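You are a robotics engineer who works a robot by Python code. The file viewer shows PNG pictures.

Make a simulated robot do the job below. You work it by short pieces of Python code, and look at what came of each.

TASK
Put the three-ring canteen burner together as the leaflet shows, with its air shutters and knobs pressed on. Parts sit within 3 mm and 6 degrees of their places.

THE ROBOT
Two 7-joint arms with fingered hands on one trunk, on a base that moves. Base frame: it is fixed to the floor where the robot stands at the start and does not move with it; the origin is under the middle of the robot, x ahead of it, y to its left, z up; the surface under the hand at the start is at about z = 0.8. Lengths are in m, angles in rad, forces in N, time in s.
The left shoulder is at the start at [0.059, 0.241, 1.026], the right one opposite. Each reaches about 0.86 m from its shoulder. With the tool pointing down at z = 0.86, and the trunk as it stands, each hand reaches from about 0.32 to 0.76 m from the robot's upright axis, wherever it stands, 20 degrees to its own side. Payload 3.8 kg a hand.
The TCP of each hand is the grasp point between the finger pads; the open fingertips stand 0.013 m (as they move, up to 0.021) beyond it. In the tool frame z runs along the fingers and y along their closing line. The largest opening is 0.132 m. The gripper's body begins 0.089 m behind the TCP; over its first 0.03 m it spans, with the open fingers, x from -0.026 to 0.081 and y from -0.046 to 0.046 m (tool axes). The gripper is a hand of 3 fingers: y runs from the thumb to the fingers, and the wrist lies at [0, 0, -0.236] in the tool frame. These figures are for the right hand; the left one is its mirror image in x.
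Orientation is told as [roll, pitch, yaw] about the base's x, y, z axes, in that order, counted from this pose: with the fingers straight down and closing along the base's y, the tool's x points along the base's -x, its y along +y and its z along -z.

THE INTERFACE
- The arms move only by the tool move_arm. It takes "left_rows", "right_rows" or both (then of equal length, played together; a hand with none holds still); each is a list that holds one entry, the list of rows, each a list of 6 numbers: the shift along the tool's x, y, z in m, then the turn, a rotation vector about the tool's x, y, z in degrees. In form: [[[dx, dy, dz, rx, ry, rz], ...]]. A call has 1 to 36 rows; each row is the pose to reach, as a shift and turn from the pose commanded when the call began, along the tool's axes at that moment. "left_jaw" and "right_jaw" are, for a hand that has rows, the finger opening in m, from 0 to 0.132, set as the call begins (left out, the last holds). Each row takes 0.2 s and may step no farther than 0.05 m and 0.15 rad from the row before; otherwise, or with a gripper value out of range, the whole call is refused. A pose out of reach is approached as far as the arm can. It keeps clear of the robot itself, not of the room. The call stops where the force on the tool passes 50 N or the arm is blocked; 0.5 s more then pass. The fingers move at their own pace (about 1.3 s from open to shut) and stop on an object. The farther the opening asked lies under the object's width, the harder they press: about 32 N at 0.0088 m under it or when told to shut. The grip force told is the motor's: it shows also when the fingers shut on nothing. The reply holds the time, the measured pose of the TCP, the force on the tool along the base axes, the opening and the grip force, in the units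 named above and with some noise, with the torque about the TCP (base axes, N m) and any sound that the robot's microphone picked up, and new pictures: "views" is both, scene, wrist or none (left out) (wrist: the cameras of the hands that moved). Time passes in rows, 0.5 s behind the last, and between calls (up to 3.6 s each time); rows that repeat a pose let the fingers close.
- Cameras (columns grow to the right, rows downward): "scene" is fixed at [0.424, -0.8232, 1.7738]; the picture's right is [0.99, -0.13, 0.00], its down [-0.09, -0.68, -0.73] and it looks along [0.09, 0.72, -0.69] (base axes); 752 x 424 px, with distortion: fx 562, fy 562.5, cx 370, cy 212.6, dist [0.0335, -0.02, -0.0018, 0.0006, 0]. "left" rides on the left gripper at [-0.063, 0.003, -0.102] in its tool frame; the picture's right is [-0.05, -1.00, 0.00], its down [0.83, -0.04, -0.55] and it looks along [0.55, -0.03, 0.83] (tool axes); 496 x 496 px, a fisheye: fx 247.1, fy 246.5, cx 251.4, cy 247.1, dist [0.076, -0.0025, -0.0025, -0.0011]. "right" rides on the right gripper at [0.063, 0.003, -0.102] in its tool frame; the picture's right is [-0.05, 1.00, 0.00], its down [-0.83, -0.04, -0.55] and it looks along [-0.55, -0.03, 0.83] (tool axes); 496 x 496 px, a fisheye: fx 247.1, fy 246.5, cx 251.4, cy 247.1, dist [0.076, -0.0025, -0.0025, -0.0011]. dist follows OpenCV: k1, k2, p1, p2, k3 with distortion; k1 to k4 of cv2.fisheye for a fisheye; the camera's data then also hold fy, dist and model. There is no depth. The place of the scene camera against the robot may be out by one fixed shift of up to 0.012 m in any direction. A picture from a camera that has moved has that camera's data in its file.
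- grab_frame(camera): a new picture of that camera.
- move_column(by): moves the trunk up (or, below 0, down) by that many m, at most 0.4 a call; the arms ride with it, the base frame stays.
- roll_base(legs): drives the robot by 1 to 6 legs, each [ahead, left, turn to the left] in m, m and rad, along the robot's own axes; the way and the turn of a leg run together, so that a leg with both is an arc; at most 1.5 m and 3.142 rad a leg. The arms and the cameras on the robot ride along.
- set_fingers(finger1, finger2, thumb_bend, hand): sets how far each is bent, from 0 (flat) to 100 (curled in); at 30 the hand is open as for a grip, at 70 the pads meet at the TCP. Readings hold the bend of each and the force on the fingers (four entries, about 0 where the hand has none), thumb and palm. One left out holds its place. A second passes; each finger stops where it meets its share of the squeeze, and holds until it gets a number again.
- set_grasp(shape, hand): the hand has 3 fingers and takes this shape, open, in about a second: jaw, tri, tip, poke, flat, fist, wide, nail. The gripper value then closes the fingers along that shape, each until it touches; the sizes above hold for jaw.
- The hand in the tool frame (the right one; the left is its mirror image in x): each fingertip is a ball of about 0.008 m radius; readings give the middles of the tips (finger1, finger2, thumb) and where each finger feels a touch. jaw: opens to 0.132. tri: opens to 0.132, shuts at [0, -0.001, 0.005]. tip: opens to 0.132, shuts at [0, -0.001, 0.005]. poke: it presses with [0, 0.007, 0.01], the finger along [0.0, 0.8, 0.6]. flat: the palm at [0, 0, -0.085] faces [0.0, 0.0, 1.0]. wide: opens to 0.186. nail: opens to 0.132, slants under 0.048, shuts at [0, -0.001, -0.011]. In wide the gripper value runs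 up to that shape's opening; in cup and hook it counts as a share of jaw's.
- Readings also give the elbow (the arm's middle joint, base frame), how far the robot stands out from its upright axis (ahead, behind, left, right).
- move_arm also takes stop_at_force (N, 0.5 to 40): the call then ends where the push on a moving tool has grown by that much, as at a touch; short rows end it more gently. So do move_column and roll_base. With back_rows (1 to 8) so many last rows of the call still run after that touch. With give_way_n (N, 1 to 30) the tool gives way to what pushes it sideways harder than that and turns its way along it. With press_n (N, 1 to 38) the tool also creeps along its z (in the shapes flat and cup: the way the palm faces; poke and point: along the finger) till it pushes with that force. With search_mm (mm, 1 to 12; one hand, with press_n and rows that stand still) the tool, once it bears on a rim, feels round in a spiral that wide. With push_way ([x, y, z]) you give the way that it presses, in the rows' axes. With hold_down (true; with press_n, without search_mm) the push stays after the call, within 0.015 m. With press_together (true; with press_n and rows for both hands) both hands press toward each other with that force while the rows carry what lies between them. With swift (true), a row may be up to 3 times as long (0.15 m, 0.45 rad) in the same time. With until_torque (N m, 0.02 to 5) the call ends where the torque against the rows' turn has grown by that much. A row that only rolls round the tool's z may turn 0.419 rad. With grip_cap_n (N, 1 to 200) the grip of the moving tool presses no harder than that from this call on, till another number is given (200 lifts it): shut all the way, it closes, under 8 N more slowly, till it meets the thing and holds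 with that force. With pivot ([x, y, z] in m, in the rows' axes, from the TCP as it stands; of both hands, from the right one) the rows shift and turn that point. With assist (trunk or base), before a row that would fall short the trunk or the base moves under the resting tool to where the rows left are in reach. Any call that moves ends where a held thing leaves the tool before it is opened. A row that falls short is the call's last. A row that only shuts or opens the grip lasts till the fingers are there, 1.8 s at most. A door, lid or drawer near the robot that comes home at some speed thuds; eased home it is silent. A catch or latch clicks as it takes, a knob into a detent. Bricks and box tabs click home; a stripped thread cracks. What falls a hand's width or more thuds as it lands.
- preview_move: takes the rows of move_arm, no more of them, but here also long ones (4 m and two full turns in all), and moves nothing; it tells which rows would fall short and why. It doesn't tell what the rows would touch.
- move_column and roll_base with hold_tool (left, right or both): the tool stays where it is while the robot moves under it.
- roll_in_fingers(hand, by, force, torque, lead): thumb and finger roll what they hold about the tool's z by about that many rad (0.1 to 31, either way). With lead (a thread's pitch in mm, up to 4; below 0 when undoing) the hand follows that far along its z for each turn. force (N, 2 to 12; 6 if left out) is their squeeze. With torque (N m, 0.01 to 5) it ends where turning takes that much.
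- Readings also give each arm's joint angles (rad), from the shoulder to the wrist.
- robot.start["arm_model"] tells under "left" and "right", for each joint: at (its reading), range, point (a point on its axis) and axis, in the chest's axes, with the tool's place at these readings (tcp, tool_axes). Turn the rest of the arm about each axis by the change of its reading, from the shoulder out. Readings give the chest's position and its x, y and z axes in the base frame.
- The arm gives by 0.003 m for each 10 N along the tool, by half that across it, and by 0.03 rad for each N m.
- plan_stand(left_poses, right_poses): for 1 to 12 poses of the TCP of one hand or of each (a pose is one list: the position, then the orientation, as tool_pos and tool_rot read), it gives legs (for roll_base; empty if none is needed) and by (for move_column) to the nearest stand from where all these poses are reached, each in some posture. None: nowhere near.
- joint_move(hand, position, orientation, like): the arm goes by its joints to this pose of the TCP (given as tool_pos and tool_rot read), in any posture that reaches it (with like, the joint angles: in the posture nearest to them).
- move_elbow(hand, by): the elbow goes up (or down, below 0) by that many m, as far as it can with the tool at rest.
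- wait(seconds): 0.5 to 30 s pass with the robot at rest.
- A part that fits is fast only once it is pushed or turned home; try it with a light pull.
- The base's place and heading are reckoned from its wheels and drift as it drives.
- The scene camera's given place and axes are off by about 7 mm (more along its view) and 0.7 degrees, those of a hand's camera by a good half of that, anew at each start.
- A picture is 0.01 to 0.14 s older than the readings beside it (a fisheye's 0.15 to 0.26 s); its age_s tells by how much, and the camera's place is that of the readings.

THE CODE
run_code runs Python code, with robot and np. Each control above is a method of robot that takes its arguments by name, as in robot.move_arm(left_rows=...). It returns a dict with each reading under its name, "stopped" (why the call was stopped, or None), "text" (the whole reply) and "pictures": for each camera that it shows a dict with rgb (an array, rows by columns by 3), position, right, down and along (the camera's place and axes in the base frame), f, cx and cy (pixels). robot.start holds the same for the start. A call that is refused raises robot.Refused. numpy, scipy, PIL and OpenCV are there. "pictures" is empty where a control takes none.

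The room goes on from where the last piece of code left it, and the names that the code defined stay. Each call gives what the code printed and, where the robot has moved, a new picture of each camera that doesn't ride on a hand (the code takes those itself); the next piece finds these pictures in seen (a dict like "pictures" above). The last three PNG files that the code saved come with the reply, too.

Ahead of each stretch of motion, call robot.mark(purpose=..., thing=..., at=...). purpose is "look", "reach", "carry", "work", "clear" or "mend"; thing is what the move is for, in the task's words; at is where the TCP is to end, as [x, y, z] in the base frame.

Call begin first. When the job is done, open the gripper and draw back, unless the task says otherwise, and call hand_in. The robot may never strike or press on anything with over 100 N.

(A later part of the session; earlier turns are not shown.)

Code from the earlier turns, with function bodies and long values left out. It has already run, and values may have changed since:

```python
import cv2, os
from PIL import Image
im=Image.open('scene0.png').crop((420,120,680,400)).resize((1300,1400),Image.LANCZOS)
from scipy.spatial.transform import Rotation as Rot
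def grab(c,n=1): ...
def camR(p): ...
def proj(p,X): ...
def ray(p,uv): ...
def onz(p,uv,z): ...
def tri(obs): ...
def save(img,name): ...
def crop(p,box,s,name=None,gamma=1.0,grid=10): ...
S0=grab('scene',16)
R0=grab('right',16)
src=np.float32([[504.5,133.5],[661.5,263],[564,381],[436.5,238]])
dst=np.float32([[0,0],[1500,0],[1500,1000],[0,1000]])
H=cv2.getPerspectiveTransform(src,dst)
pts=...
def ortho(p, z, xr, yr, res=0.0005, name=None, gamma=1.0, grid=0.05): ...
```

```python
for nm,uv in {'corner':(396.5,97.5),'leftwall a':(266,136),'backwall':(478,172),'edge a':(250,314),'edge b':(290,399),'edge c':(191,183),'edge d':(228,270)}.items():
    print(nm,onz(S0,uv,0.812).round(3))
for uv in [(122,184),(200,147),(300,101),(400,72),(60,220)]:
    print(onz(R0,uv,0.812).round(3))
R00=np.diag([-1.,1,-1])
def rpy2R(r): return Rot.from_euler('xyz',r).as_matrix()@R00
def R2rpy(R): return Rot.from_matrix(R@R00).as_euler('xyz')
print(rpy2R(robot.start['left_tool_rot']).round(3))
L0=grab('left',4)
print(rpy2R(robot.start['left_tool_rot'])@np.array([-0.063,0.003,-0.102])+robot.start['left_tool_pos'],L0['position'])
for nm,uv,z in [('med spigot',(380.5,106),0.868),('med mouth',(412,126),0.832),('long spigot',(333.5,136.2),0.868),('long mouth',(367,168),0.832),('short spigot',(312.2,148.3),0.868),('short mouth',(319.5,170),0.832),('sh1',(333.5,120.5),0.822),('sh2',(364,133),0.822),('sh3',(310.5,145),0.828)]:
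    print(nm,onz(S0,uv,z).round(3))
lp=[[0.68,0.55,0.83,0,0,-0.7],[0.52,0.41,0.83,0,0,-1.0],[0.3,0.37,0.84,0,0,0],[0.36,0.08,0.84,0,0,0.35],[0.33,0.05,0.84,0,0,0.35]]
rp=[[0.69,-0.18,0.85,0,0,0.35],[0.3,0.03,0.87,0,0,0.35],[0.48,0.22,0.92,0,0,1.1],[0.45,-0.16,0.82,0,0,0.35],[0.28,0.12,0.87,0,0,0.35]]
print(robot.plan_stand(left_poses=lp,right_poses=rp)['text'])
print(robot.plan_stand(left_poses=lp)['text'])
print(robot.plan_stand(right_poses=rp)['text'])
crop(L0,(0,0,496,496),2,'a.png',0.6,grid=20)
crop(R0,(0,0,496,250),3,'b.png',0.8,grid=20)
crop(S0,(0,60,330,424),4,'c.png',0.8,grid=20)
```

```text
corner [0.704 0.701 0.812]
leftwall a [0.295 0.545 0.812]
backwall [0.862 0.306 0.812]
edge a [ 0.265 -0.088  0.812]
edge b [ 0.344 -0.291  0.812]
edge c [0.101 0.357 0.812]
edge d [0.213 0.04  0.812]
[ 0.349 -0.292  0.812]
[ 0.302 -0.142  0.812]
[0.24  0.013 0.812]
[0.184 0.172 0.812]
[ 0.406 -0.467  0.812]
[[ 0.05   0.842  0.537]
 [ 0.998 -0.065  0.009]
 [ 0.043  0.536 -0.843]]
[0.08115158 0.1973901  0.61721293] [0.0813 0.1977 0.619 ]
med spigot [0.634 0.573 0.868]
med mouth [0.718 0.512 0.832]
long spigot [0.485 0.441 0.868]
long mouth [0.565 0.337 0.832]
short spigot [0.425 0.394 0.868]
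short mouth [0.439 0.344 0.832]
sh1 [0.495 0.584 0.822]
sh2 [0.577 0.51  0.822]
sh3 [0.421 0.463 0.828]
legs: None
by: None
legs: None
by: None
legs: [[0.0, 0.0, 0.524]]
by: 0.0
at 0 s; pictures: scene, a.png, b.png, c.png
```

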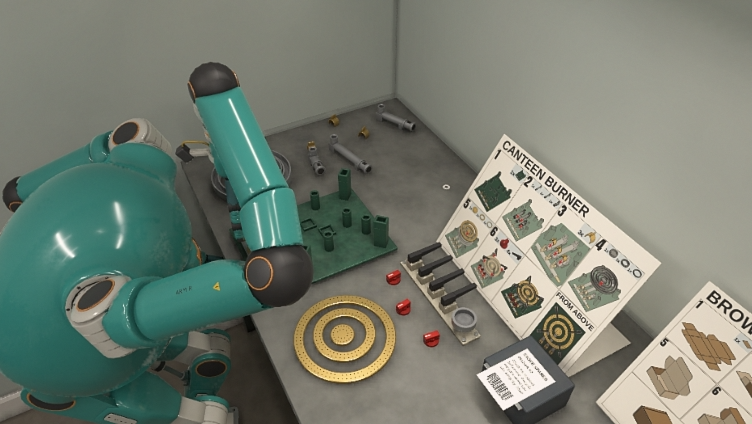

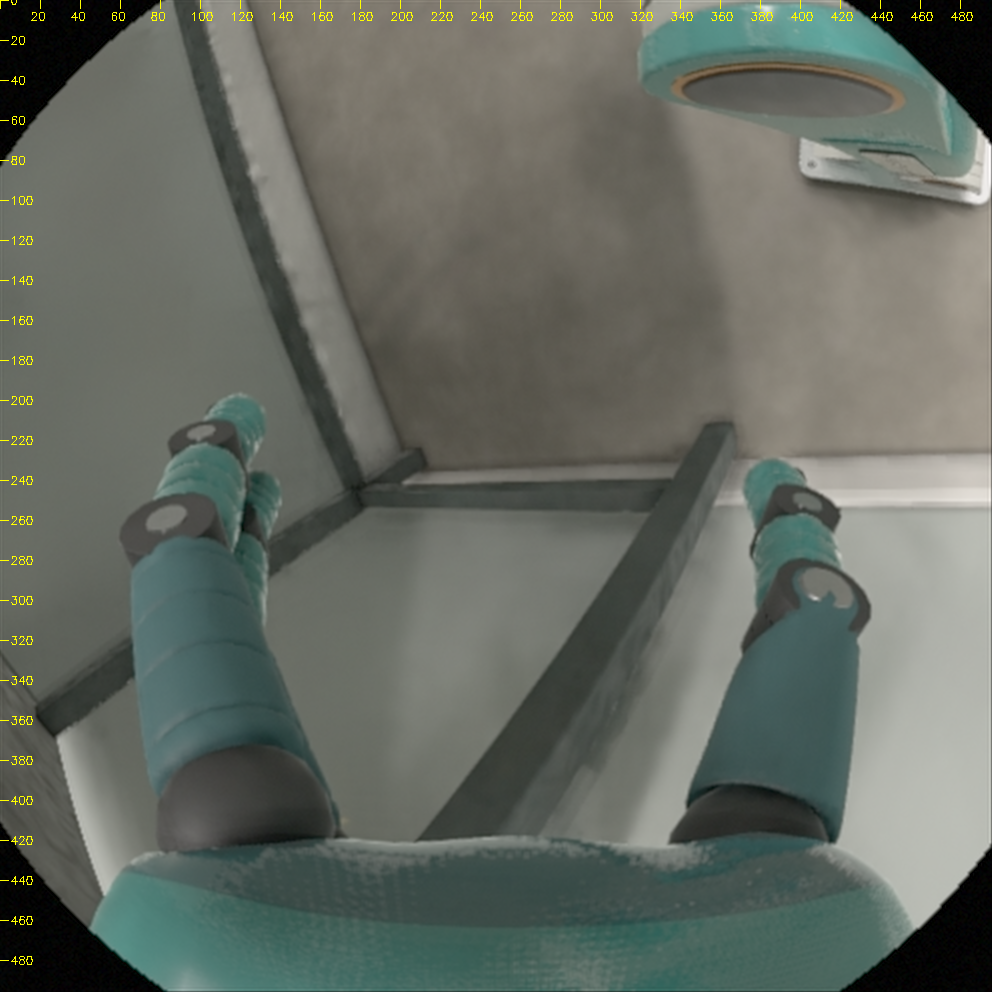

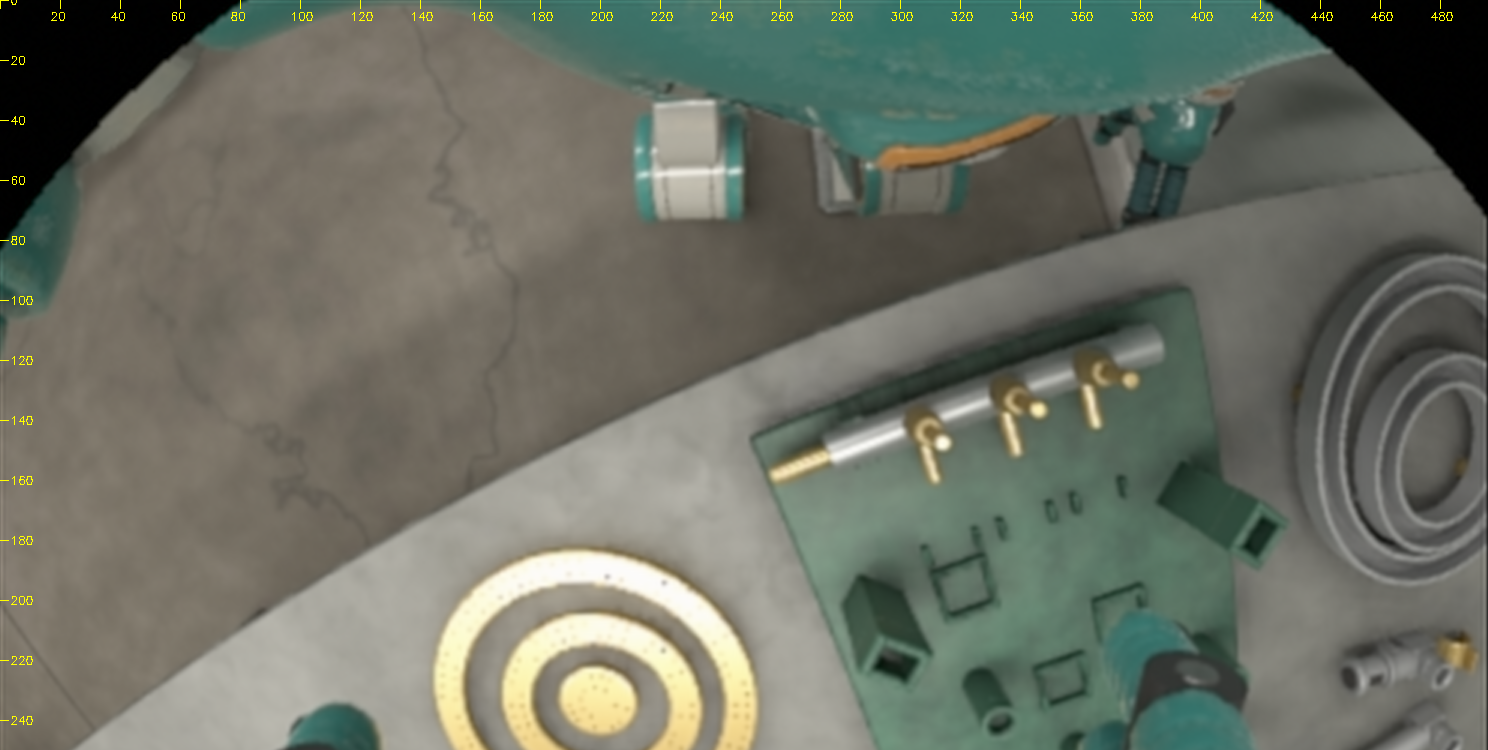

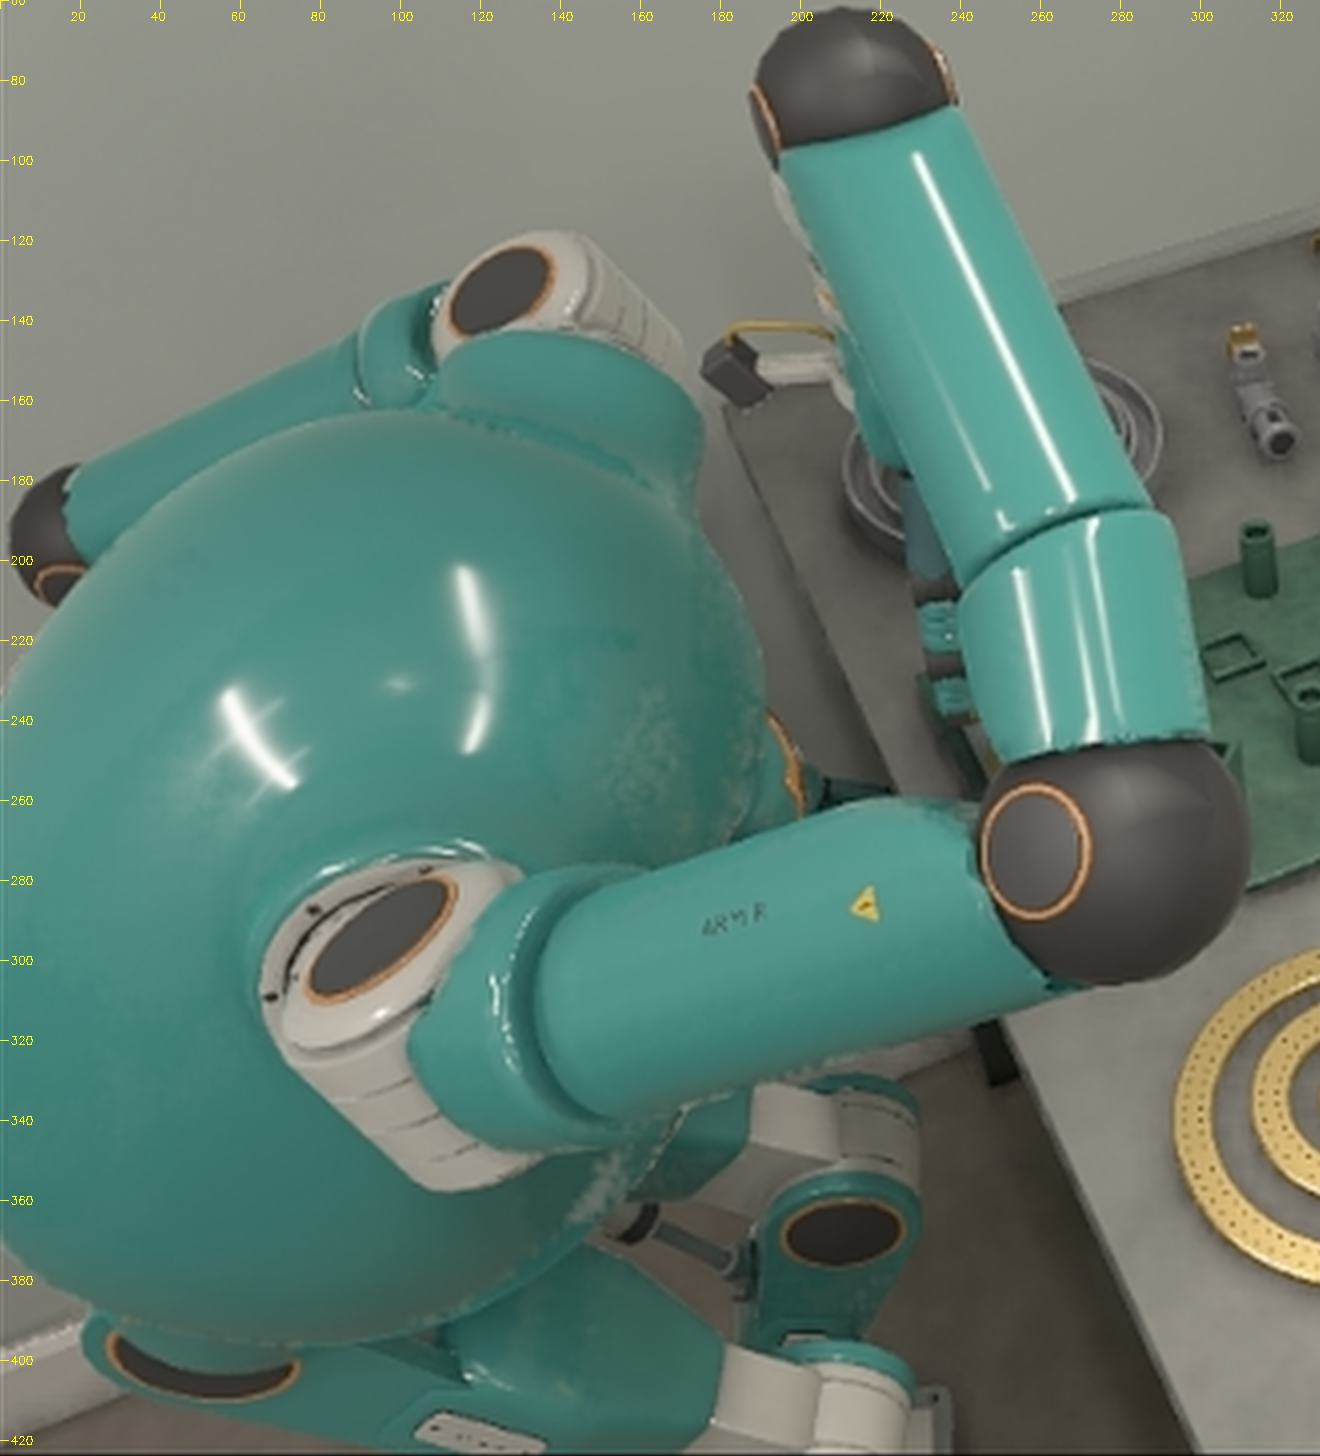

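```python
from scipy.optimize import least_squares
AM=robot.start['arm_model']
def fk(hand,q,chest=None):
    m=AM[hand]; R=np.eye(3); t=np.zeros(3); pts=[]
    for i in range(7):
        p=R@np.array(m['point'][i])+t; a=R@np.array(m['axis'][i]); a/=np.linalg.norm(a)
        pts.append(p)
        Q=Rot.from_rotvec(a*(q[i]-m['at'][i])).as_matrix()
        R=Q@R; t=Q@(t-p)+p
    tcp=R@np.array(m['tcp'])+t; Rt=R@np.array(m['tool_axes']).T
    pts=np.array(pts)
    if chest is not None:
        cp,cR=chest; return cR@tcp+cp,cR@Rt,pts@cR.T+cp
    return tcp,Rt,pts
def chest_of(r): return (np.array(r['chest position']),np.array(r['chest axes']).T)
CH0=chest_of(robot.start)
def Rz(a): return Rot.from_euler('z',a).as_matrix()
def chest_at(x,y,h,ch=CH0): return (Rz(h)@ch[0]+[x,y,0],Rz(h)@ch[1])
def ik(hand,pos,R,q0,chest,w=0.002):
    lo,hi=np.array(AM[hand]['range']).T
    q0=np.clip(q0,lo+1e-3,hi-1e-3)
    def f(q):
        p,Rt,_=fk(hand,q,chest)
        return np.r_[p-pos,0.2*Rot.from_matrix(Rt@R.T).as_rotvec(),w*(q-q0)]
    s=least_squares(f,q0,bounds=(lo,hi),max_nfev=60)
    e=f(s.x); return s.x,np.linalg.norm(e[:3]),np.linalg.norm(e[3:6])/0.2
for h in ['left','right']:
    print(fk(h,AM[h]['at'],CH0))
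qn=np.array([1.6,0.9,-0.8,1.2,1.8,-1.2,0.3])
for (bx,by,bh) in [(0,0,0),(0,0,0.358),(0,0,0.18),(0.03,0.03,0.0),(0.03,0.03,0.15)]:
    ch=chest_at(bx,by,bh); print('stand',bx,by,bh)
    for hand,lst in [('left',[[0.68,0.545,0.83,0,0,np.pi-0.63],[0.525,0.39,0.83,0,0,np.pi-0.9],[0.28,0.37,0.84,0,0,np.pi],[0.36,0.08,0.84,0,0,0.35],[0.36,0.08,0.84,0,0,0.35+np.pi],[0.33,0.05,0.84,0,0,0.35+np.pi]]),('right',rp)]:
        out=[]
        for p in lst:
            q,e,er=ik(hand,np.array(p[:3]),rpy2R(p[3:]),qn*(np.array([1,1,1,1,1,1,1])),ch)
            out.append((round(e,3),round(er,2)))
        print(hand,out)
```

```text
(array([0.13649112, 0.2617    , 0.53271044]), array([[ 0.05007004,  0.84209616,  0.53697836],
       [ 0.9978    , -0.0654    ,  0.0095    ],
       [ 0.04309286,  0.5352968 , -0.84357008]]), array([[ 0.068056  ,  0.1738    ,  1.01462   ],
       [ 0.05890852,  0.2413    ,  1.02581362],
       [-0.03286116,  0.249     ,  0.9963993 ],
       [-0.2380389 ,  0.2678    ,  0.89970798],
       [-0.1682654 ,  0.2666    ,  0.82840464],
       [ 0.0095334 ,  0.2594    ,  0.73212528],
       [ 0.03909276,  0.2599    ,  0.6857346 ]]))
(array([ 0.2974734, -0.0615   ,  1.0998178]), array([[-1.00005054e+00, -1.20160000e-04,  1.02902000e-03],
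       [-1.00000000e-04,  1.00000000e+00,  2.00000000e-04],
       [-1.02902000e-03,  1.88580000e-04, -1.00005054e+00]]), array([[ 0.068056  , -0.174     ,  1.01462   ],
       [ 0.0967171 , -0.2322    ,  1.03813222],
       [ 0.17887636, -0.2634    ,  1.07855124],
       [ 0.37025612, -0.3129    ,  1.19132122],
       [ 0.36272726, -0.2327    ,  1.2501585 ],
       [ 0.29721554, -0.0616    ,  1.33616188],
       [ 0.29736766, -0.0616    ,  1.2811619 ]]))
stand 0 0 0
left [(np.float64(0.016), np.float64(0.09)), (np.float64(0.0), np.float64(0.0)), (np.float64(0.004), np.float64(0.02)), (np.float64(0.012), np.float64(0.14)), (np.float64(0.0), np.float64(0.0)), (np.float64(0.0), np.float64(0.0))]
right [(np.float64(0.0), np.float64(0.0)), (np.float64(0.0), np.float64(0.0)), (np.float64(0.0), np.float64(0.0)), (np.float64(0.0), np.float64(0.0)), (np.float64(0.0), np.float64(0.0))]
stand 0 0 0.358
left [(np.float64(0.046), np.float64(0.27)), (np.float64(0.0), np.float64(0.0)), (np.float64(0.0), np.float64(0.0)), (np.float64(0.0), np.float64(0.0)), (np.float64(0.0), np.float64(0.0)), (np.float64(0.0), np.float64(0.0))]
right [(np.float64(0.0), np.float64(0.0)), (np.float64(0.0), np.float64(0.0)), (np.float64(0.0), np.float64(0.0)), (np.float64(0.0), np.float64(0.0)), (np.float64(0.0), np.float64(0.0))]
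stand 0 0 0.18
left [(np.float64(0.03), np.float64(0.17)), (np.float64(0.0), np.float64(0.0)), (np.float64(0.0), np.float64(0.0)), (np.float64(0.005), np.float64(0.06)), (np.float64(0.0), np.float64(0.0)), (np.float64(0.0), np.float64(0.0))]
right [(np.float64(0.0), np.float64(0.0)), (np.float64(0.0), np.float64(0.0)), (np.float64(0.0), np.float64(0.0)), (np.float64(0.0), np.float64(0.0)), (np.float64(0.0), np.float64(0.0))]
stand 0.03 0.03 0.0
left [(np.float64(0.0), np.float64(0.0)), (np.float64(0.0), np.float64(0.0)), (np.float64(0.021), np.float64(0.12)), (np.float64(0.016), np.float64(0.19)), (np.float64(0.0), np.float64(0.0)), (np.float64(0.0), np.float64(0.0))]
right [(np.float64(0.0), np.float64(0.0)), (np.float64(0.0), np.float64(0.0)), (np.float64(0.0), np.float64(0.0)), (np.float64(0.0), np.float64(0.0)), (np.float64(0.0), np.float64(0.0))]
stand 0.03 0.03 0.15
left [(np.float64(0.01), np.float64(0.06)), (np.float64(0.0), np.float64(0.0)), (np.float64(0.006), np.float64(0.04)), (np.float64(0.01), np.float64(0.13)), (np.float64(0.0), np.float64(0.0)), (np.float64(0.0), np.float64(0.0))]
right [(np.float64(0.0), np.float64(0.0)), (np.float64(0.0), np.float64(0.0)), (np.float64(0.0), np.float64(0.0)), (np.float64(0.0), np.float64(0.0)), (np.float64(0.0), np.float64(0.0))]
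at 0 s; pictures: none, as the robot has not moved
```

```python
TH=np.radians(20.5)
def uv_(X): X=np.asarray(X,float); return X@Rz(TH)
def xy_(U): U=np.asarray(U,float); return U@Rz(TH).T
print('leg foot',uv_(onz(L0,(358,213),0)).round(3),'far leg',uv_(onz(L0,(209,229),0)).round(3),'skirt',uv_(onz(L0,[(420,228),(260,234)],0)).round(3))
X,e=tri([(S0,(200,258)),(R0,(295,53))]); print('face ring',X,e)
# chest outline in the hand camera
for uvp in [(200,12),(230,30),(270,40),(300,56),(340,48),(400,30)]:
    print(uvp,[onz(R0,uvp,z).round(3) for z in (1.0,0.9,0.8)])
def ony(p,uv,y):
    r=ray(p,uv)[0]; return p['position']+r*(y-p['position'][1])/r[1]
for uvp in [(52,402),(100,395),(150,370),(175,345),(195,290),(210,368),(225,410)]:
    print(uvp,[ony(S0,uvp,y).round(3) for y in (-0.2,-0.1,0,0.1)])
for nm,P,yaw in [('med',(0.672,0.545,0.835),144),('long',(0.525,0.39,0.835),128),('short',(0.432,0.365,0.835),105),('sh1',(0.495,0.584,0.83),110),('sh2',(0.577,0.51,0.83),90),('sh3',(0.421,0.463,0.83),90),('ring',(0.28,0.37,0.84),90),('place',(0.37,0.1,0.84),20),('knob',(0.29,0.07,0.87),20)]:
    out=[]
    for (bx,by,bh) in [(0,0,30),(0,0,40),(0,0,50),(0,0,65),(0.03,0.03,55),(0.04,0.04,65)]:
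        q,e,er=ik('right',np.array(P),rpy2R([0,0,np.radians(yaw)]),qn,chest_at(bx,by,np.radians(bh)))
        out.append('%.3f/%2.0f'%(e,np.degrees(er)))
    print(nm,out)
```

```text
leg foot [0.304 0.391 0.   ] far leg [0.879 0.402 0.   ] skirt [[0.148 0.442 0.   ]
 [0.641 0.437 0.   ]]
face ring [ 0.18189915 -0.01150046  0.91424068] [array([ 2.3, -0.3]), array([-0.7, -4.2])]
(200, 12) [array([ 0.165, -0.092,  1.   ]), array([ 0.131, -0.108,  0.9  ]), array([ 0.097, -0.124,  0.8  ])]
(230, 30) [array([ 0.182, -0.071,  1.   ]), array([ 0.156, -0.077,  0.9  ]), array([ 0.13 , -0.084,  0.8  ])]
(270, 40) [array([ 0.191, -0.043,  1.   ]), array([ 0.169, -0.035,  0.9  ]), array([ 0.148, -0.028,  0.8  ])]
(300, 56) [array([ 0.203, -0.021,  1.   ]), array([ 0.187, -0.003,  0.9  ]), array([0.172, 0.015, 0.8  ])]
(340, 48) [array([0.195, 0.009, 1.   ]), array([0.176, 0.042, 0.9  ]), array([0.157, 0.076, 0.8  ])]
(400, 30) [array([0.173, 0.059, 1.   ]), array([0.144, 0.117, 0.9  ]), array([0.114, 0.176, 0.8  ])]
(52, 402) [array([-0.121, -0.2  ,  0.746]), array([-0.209, -0.1  ,  0.581]), array([-0.296,  0.   ,  0.416]), array([-0.384,  0.1  ,  0.251])]
(100, 395) [array([-0.03 , -0.2  ,  0.751]), array([-0.103, -0.1  ,  0.587]), array([-0.176,  0.   ,  0.423]), array([-0.249,  0.1  ,  0.259])]
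(150, 370) [array([ 0.082, -0.2  ,  0.818]), array([ 0.027, -0.1  ,  0.665]), array([-0.028,  0.   ,  0.512]), array([-0.083,  0.1  ,  0.358])]
(175, 345) [array([ 0.145, -0.2  ,  0.89 ]), array([ 0.1  , -0.1  ,  0.748]), array([0.055, 0.   , 0.606]), array([0.01 , 0.1  , 0.464])]
(195, 290) [array([ 0.211, -0.2  ,  1.038]), array([ 0.177, -0.1  ,  0.92 ]), array([0.143, 0.   , 0.802]), array([0.109, 0.1  , 0.684])]
(210, 368) [array([ 0.19 , -0.2  ,  0.802]), array([ 0.153, -0.1  ,  0.646]), array([0.116, 0.   , 0.49 ]), array([0.078, 0.1  , 0.334])]
(225, 410) [array([ 0.19 , -0.2  ,  0.635]), array([ 0.153, -0.1  ,  0.452]), array([0.115, 0.   , 0.269]), array([0.078, 0.1  , 0.086])]
med ['0.101/31', '0.078/26', '0.057/19', '0.031/10', '0.029/10', '0.008/ 3']
long ['0.004/ 1', '0.000/ 0', '0.000/ 0', '0.000/ 0', '0.000/ 0', '0.000/ 0']
short ['0.000/ 0', '0.000/ 0', '0.000/ 0', '0.000/ 0', '0.000/ 0', '0.000/ 0']
sh1 ['0.076/24', '0.055/18', '0.035/12', '0.008/ 3', '0.010/ 3', '0.000/ 0']
sh2 ['0.061/20', '0.041/13', '0.022/ 7', '0.000/ 0', '0.000/ 0', '0.000/ 0']
sh3 ['0.013/ 5', '0.000/ 0', '0.000/ 0', '0.000/ 0', '0.000/ 0', '0.000/ 0']
ring ['0.000/ 0', '0.000/ 0', '0.000/ 0', '0.000/ 0', '0.000/ 0', '0.000/ 0']
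place ['0.000/ 0', '0.000/ 0', '0.008/ 3', '0.029/ 9', '0.035/11', '0.047/14']
knob ['0.000/ 0', '0.015/ 5', '0.035/10', '0.051/14', '0.066/18', '0.098/24']
at 0 s; pictures: none, as the robot has not moved
```

```python
LOG=[]
def state(r):
    global CUR,POS,ROT
    CUR=r; POS=np.array(r['right_tool_pos']); ROT=rpy2R(r['right_tool_rot'])
def show(r):
    state(r)
    print('t',r['time_s'],'stop',r['stopped'],'pos',np.round(POS,4),'rpy',np.degrees(r['right_tool_rot']).round(1),'F',r['right_wrist_force'],'M',r['right_moment'],'w',r['right_width'],'g',r['right_grip_force'],'q',r['right_joint angles'],'elb',r['right_elbow'])
    for l in r['text'].split('\n'):
        if not (l.startswith('left_') or l.startswith('right_') or l.split(':')[0] in ('time_s','trunk travel left (down, up)','robot x, y, heading','stands out','chest position','chest axes')): print('  >',l)
def shot(name,n=6):
    rs=[robot.grab_frame(camera='right') for i in range(n)]
    ps=[r['pictures']['right'] for r in rs]
    p=dict(ps[-1]); p['rgb']=np.mean([q['rgb'].astype(np.float32) for q in ps],0)
    for k in ['position','right','down','along']: p[k]=np.mean([q[k] for q in ps],0)
    p['sd']=np.std([q['position'] for q in ps],0)
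    if 'right_tool_pos' in rs[0]:
        p['tp']=np.mean([r['right_tool_pos'] for r in rs],0)
        p['tR']=Rot.from_matrix([rpy2R(r['right_tool_rot']) for r in rs]).mean().as_matrix()
        p['tips']=np.mean([r['right_fingertips'] for r in rs],0)
    p['name']=name; V[name]=p
    return p
V={}
p=shot('start',10); print(p.keys(),p['sd'],p.get('tp'),p['position'])
robot.mark(purpose='reach',thing='long mixing tube',at=[0.525,0.39,0.835])
r=robot.roll_base(legs=[[0,0,0.61]]); show(r); print(r['robot x, y, heading'],r['chest position'])
p=shot('a1',10); crop(p,(0,0,496,496),3,'a.png',0.9,grid=20)
S1=grab('scene',12); crop(S1,(180,80,480,330),5,'b.png',0.8,grid=20)
```

```text
dict_keys(['position', 'right', 'down', 'along', 'f', 'cx', 'cy', 'fy', 'dist', 'model', 'age_s', 'rgb', 'sd', 'name']) [0. 0. 0.] None [ 0.2338 -0.0586  1.202 ]
t 2.1 stop None pos [0.2777 0.1216 1.1003] rpy [-0.1 -0.1 35.5] F [-0.8, -0.3, -0.5] M [0.03, -0.01, 0.0] w 0.1317 g 0.1 q [2.484, 0.873, -0.78, 1.95, 2.323, -2.011, 0.365] elb [0.4821, -0.0417, 1.1953]
[0.0005, 0.0007, 0.622] [0.0424, 0.03, 1.0259]
at 2 s; pictures: scene, a.png, b.png
```

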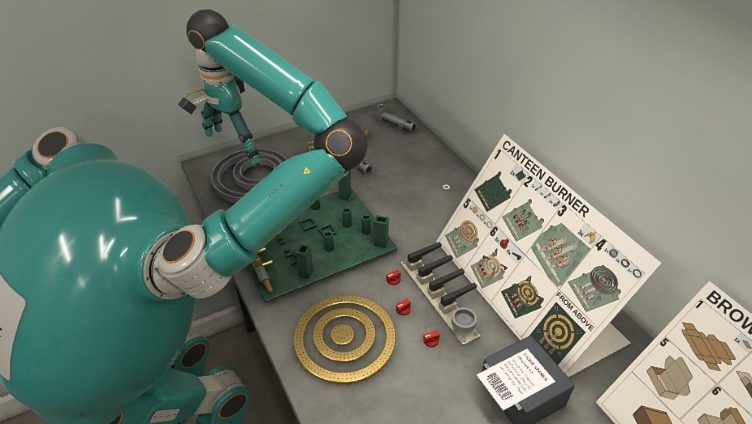

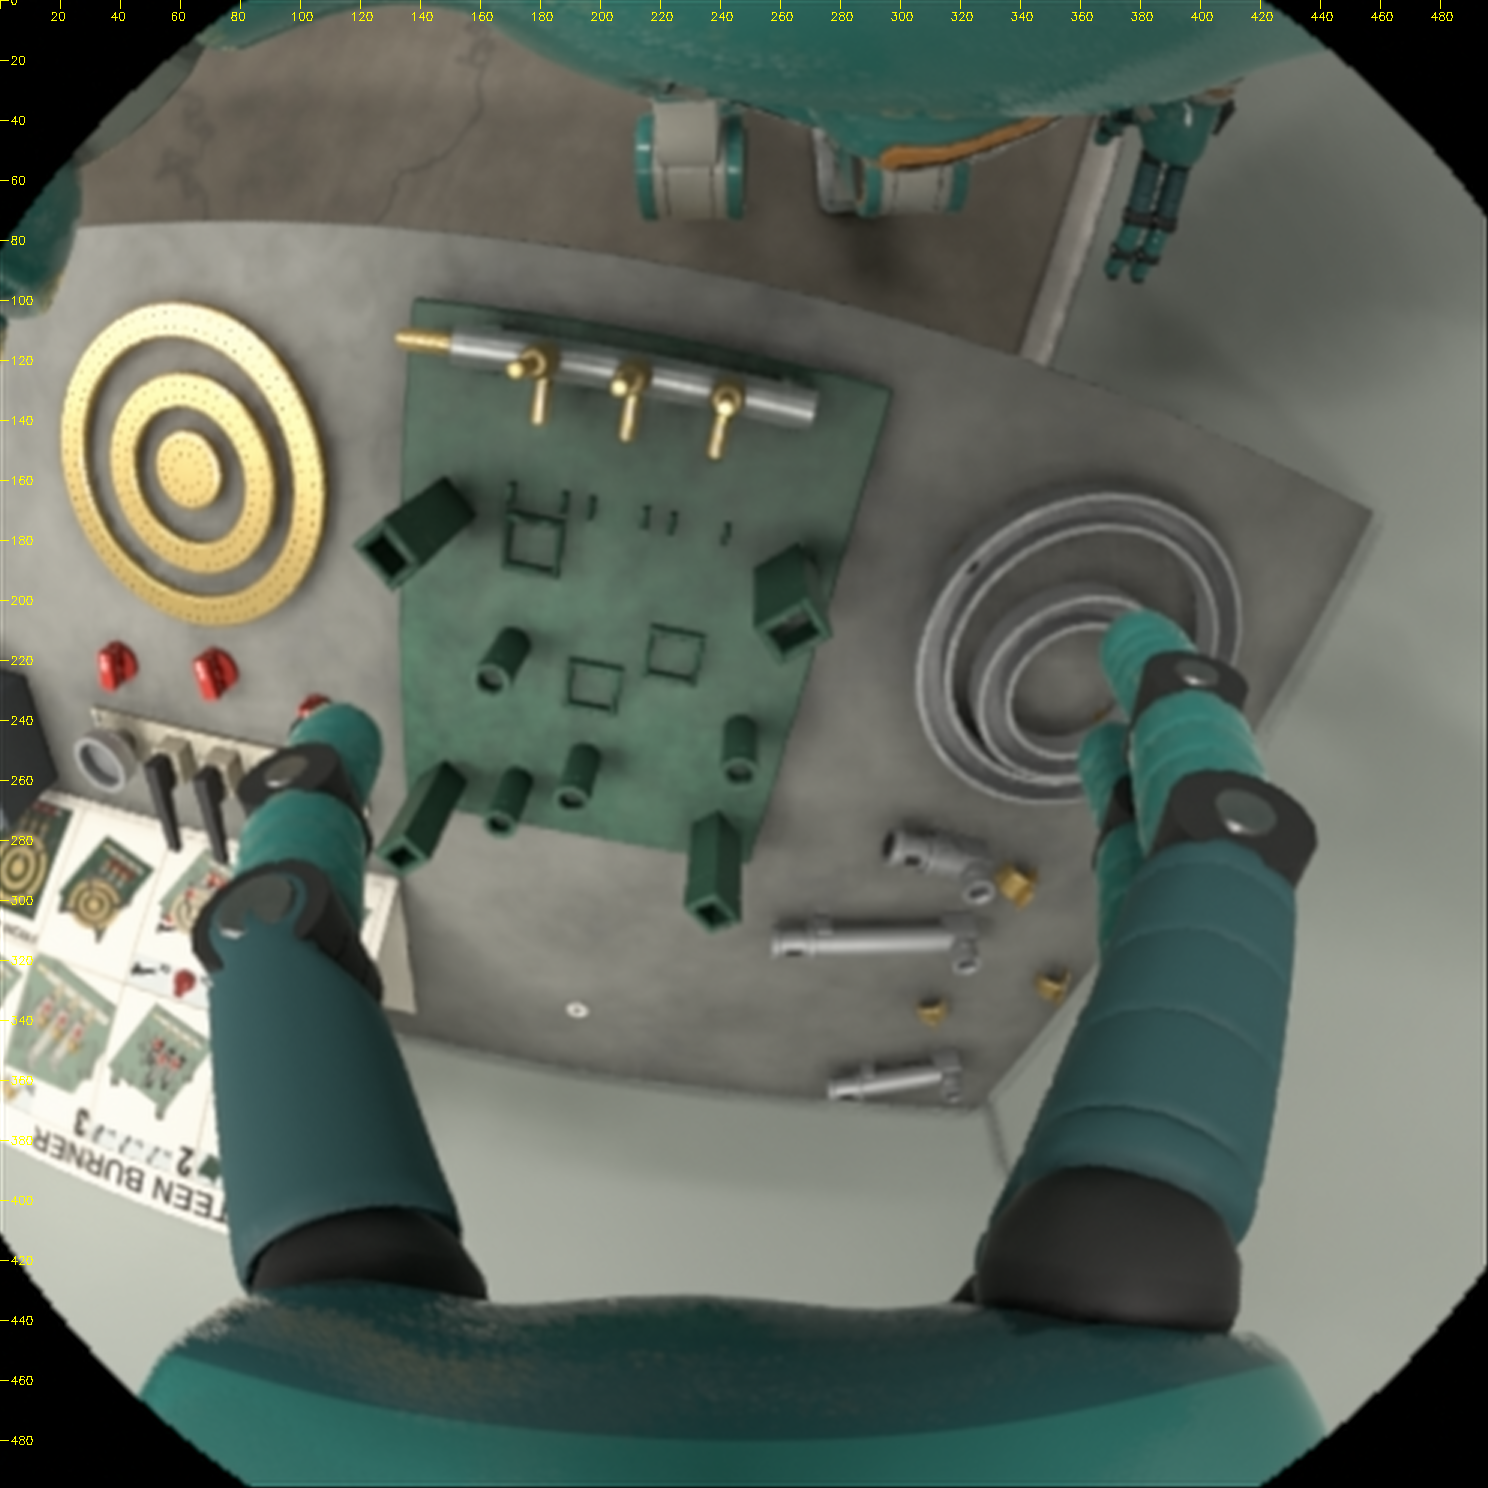

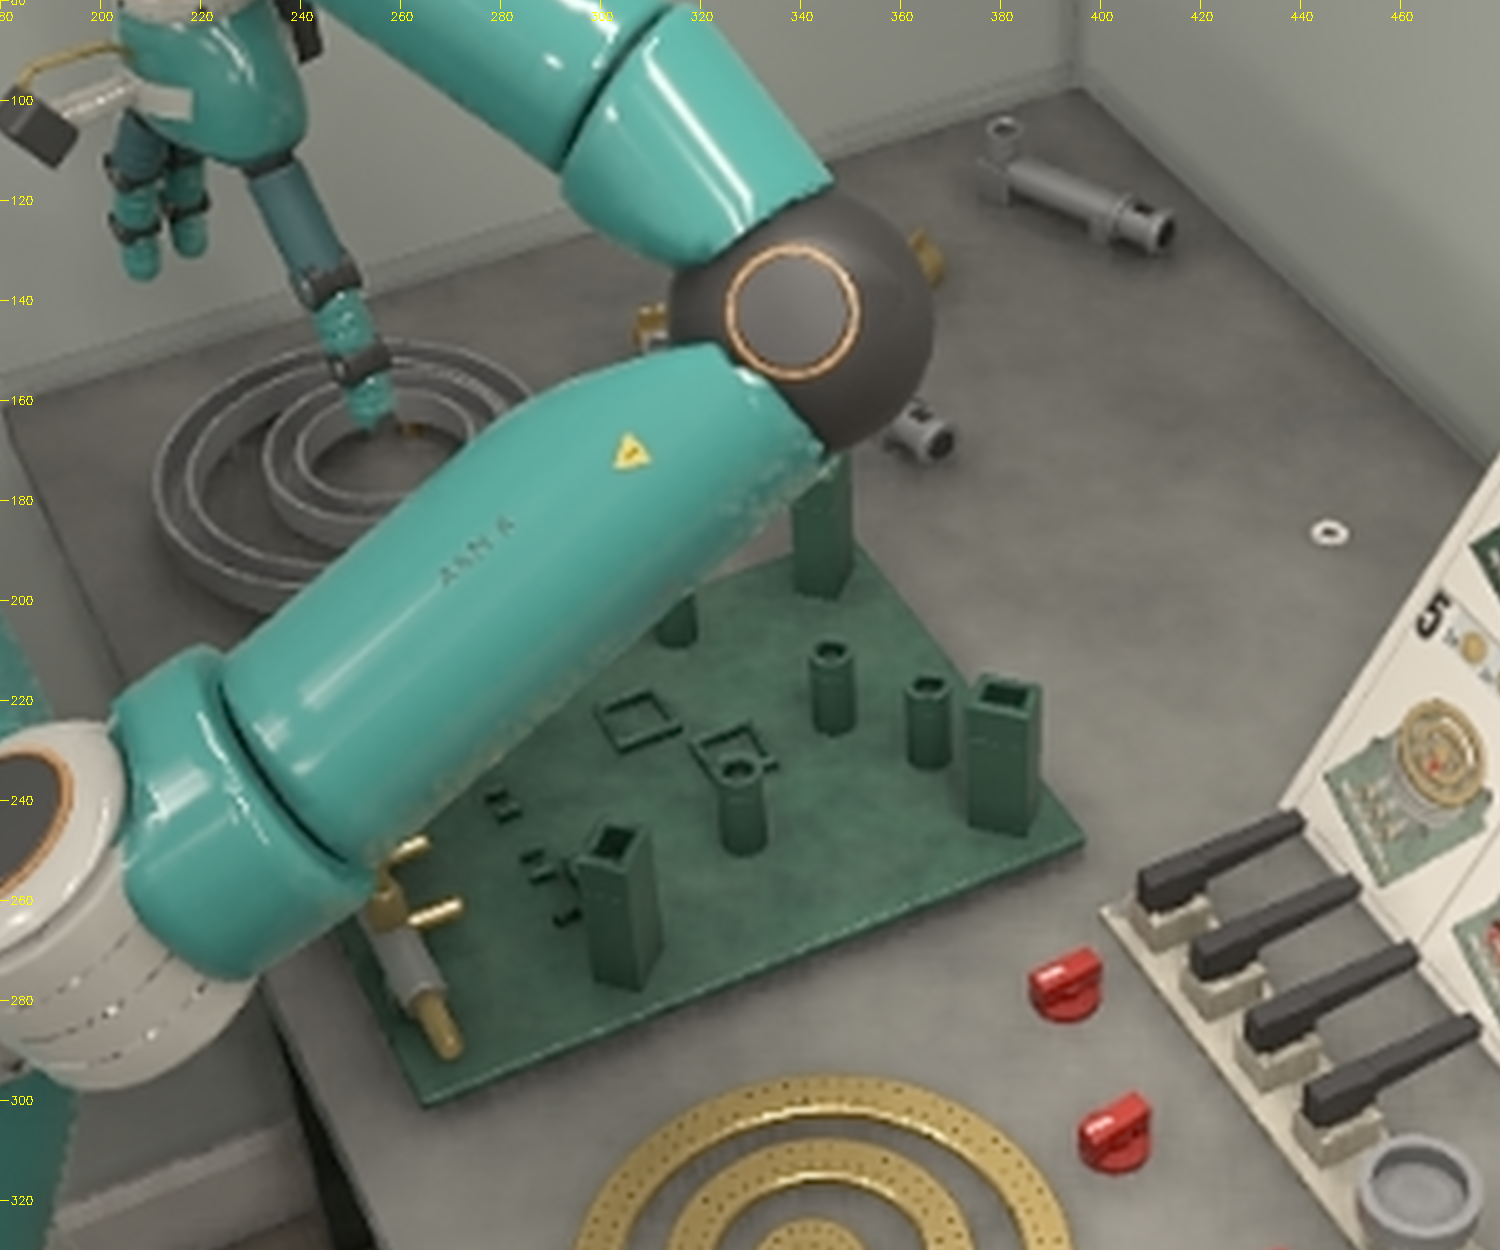

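```python
from scipy.spatial.transform import Slerp
from scipy.interpolate import PchipInterpolator
# nominal mount
pm=V['start']
def mount_from(p,pos,R): return R.T@(p['position']-pos), R.T@camR(p)
print(mount_from(V['a1'],POS,ROT)); print(mount_from(V['start'],np.array(robot.start['right_tool_pos']),rpy2R(robot.start['right_tool_rot'])))
MT=np.array([0.063,0.003,-0.102])
def Ryaw(deg): return rpy2R([0,0,np.radians(deg)])
CMD=[POS.copy(),ROT.copy()]
def rows_for(wps,step=0.035,astep=0.12,nmin=1,start=None,ease=True):
    p0,R0_=start or CMD
    P=[p0]+[np.array(w[0],float) for w in wps]; Rs=[R0_]+[w[1] for w in wps]
    d=[max(np.linalg.norm(P[i+1]-P[i])/step,Rot.from_matrix(Rs[i].T@Rs[i+1]).magnitude()/astep,1e-6) for i in range(len(wps))]
    s=np.r_[0,np.cumsum(d)]
    n=max(nmin,int(np.ceil(s[-1]*(1.12 if ease else 1))))
    while True:
        t=np.arange(1,n+1)/n
        if ease and n>=4:
            v=np.minimum(1,np.minimum(np.arange(1,n+1),np.arange(n,0,-1))/2.0); t=np.cumsum(v)/v.sum()
        t=np.clip(t*s[-1],0,s[-1])
        pp=PchipInterpolator(s,np.array(P))(t) if len(P)>2 else P[0]+(P[1]-P[0])*(t/s[-1])[:,None]
        rr=Slerp(s,Rot.from_matrix(Rs))(t)
        dp=np.linalg.norm(np.diff(np.vstack([p0,pp]),axis=0),axis=1)
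        ra=Rot.concatenate([Rot.from_matrix([R0_]),rr]); da=(ra[:-1].inv()*ra[1:]).magnitude()
        if dp.max()<0.049 and da.max()<0.147: break
        n+=1
    rows=[list(map(float,np.r_[R0_.T@(pp[i]-p0),np.degrees(Rot.from_matrix(R0_.T@rr[i].as_matrix()).as_rotvec())])) for i in range(n)]
    return rows
def go(wps,jaw=None,step=0.035,astep=0.12,nmin=1,hold=0,ease=True,quiet=False,**kw):
    rows=rows_for(wps,step,astep,nmin,ease=ease); rows+= [rows[-1]]*hold
    if jaw is not None: kw['right_jaw']=float(jaw)
    r=robot.move_arm(right_rows=[rows],**kw)
    LOG.append(r['text'])
    if quiet: state(r)
    else: show(r)
    tgt=np.array(wps[-1][0],float)
    if r['stopped'] is None and 'press_n' not in kw and 'give_way_n' not in kw:
        CMD[:]=[tgt,wps[-1][1].copy()]
        if not quiet: print('  err mm',((POS-tgt)*1000).round(1),'deg',np.degrees(Rot.from_matrix(ROT@CMD[1].T).as_rotvec()).round(2))
    else: CMD[:]=[POS.copy(),ROT.copy()]
    return r
def prev(wps,**k):
    r=robot.preview_move(right_rows=[rows_for(wps,**k)]); print([l for l in r['text'].split('\n')]); return r
W1=([0.385,0.19,1.02],Ryaw(62)); W2=([0.49,0.33,0.97],Ryaw(108)); W3=([0.525,0.39,0.90],Ryaw(128)); W4=([0.525,0.39,0.835],Ryaw(128))
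r=prev([W1,W2,W3,W4])
```

```text
(array([ 0.06329471,  0.00466715, -0.10116806]), array([[-5.04503769e-02, -8.30432404e-01, -5.54830408e-01],
       [ 9.98726080e-01, -4.13991445e-02, -2.88501059e-02],
       [ 9.88558610e-04, -5.55579097e-01,  8.31463102e-01]]))
(array([ 0.06419521,  0.00270169, -0.10169039]), array([[-5.13830634e-02, -8.31764511e-01, -5.52745493e-01],
       [ 9.98678604e-01, -4.22913634e-02, -2.91973630e-02],
       [ 9.08969888e-04, -5.53515347e-01,  8.32838480e-01]]))
['every row is in reach', 'right fingertips at the last pose, as now bent (base frame): [[0.474, 0.337, 0.83], [0.459, 0.356, 0.83], [0.584, 0.438, 0.831]]']
at 2 s; pictures: scene
```

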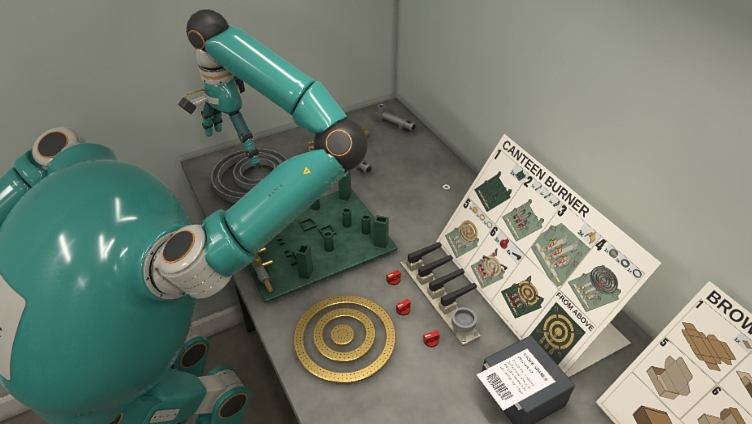

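```python
MR=camR(V['start']).copy(); MR=R00.T@MR
def toolpose(p):
    R=camR(p)@MR.T; return p['position']-R@MT,R
MS=[]
def shot(name,n=6):
    ps=[robot.grab_frame(camera='right')['pictures']['right'] for i in range(n+1)][1:]
    p=dict(ps[-1]); p['rgb']=np.mean([q['rgb'].astype(np.float32) for q in ps],0)
    for k in ['position','right','down','along']: p[k]=np.mean([q[k] for q in ps],0)
    p['sd']=np.std([q['position'] for q in ps],0)
    p['tp'],p['tR']=toolpose(p); p['tips']=np.array(CUR['right_fingertips']); p['name']=name; p['stand']=STAND; V[name]=p
    MS.append(mount_from(p,POS,ROT))
    print(name,'tool',p['tp'].round(4),np.degrees(R2rpy(p['tR'])).round(2),'sd',p['sd'].round(4))
    return p
STAND=1
V['start']['stand']=0; V['a1']['stand']=1
for k in ['start','a1']: V[k]['tp'],V[k]['tR']=toolpose(V[k])
CMD[:]=[V['a1']['tp'],V['a1']['tR']]
robot.mark(purpose='reach',thing='long mixing tube',at=[0.525,0.39,0.835])
go([W1]); p=shot('a2'); crop(p,(0,0,496,496),3,'a.png',0.9,grid=20)
go([W2],jaw=0.09); p=shot('a3'); crop(p,(0,0,496,496),3,'b.png',0.8,grid=20)
```

```text
t 3.6 stop None pos [0.3864 0.1896 1.0196] rpy [ 0.1  0.1 62.2] F [-0.1, 0.6, 0.6] M [0.04, 0.01, 0.01] w 0.1317 g 0.1 q [2.431, 1.005, -1.176, 1.824, 2.065, -1.813, -0.581] elb [0.5041, -0.0739, 1.1722]
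  > right joints allow a turn about the tool's z of: [3.84, -2.443]
  err mm [ 1.4 -0.4 -0.4] deg [-0.02  0.08  0.22]
a2 tool [0.3852 0.1889 1.0202] [5.00e-02 1.00e-01 6.23e+01] sd [0. 0. 0.]
t 5.6 stop None pos [0.4906 0.3311 0.9714] rpy [1.000e-01 0.000e+00 1.079e+02] F [-0.8, 0.1, -0.7] M [-0.01, -0.04, 0.01] w 0.0871 g 0.0 q [2.344, 0.627, -1.265, 1.058, 1.761, -1.815, -1.85] elb [0.4706, 0.0403, 1.1318]
  > right joints allow a turn about the tool's z of: [4.887, -1.047]
  err mm [0.6 1.1 1.4] deg [-0.02  0.05 -0.11]
a3 tool [0.4888 0.3293 0.9707] [7.0000e-02 1.5000e-01 1.0784e+02] sd [0. 0. 0.]
at 6 s; pictures: scene, a.png, b.png
```

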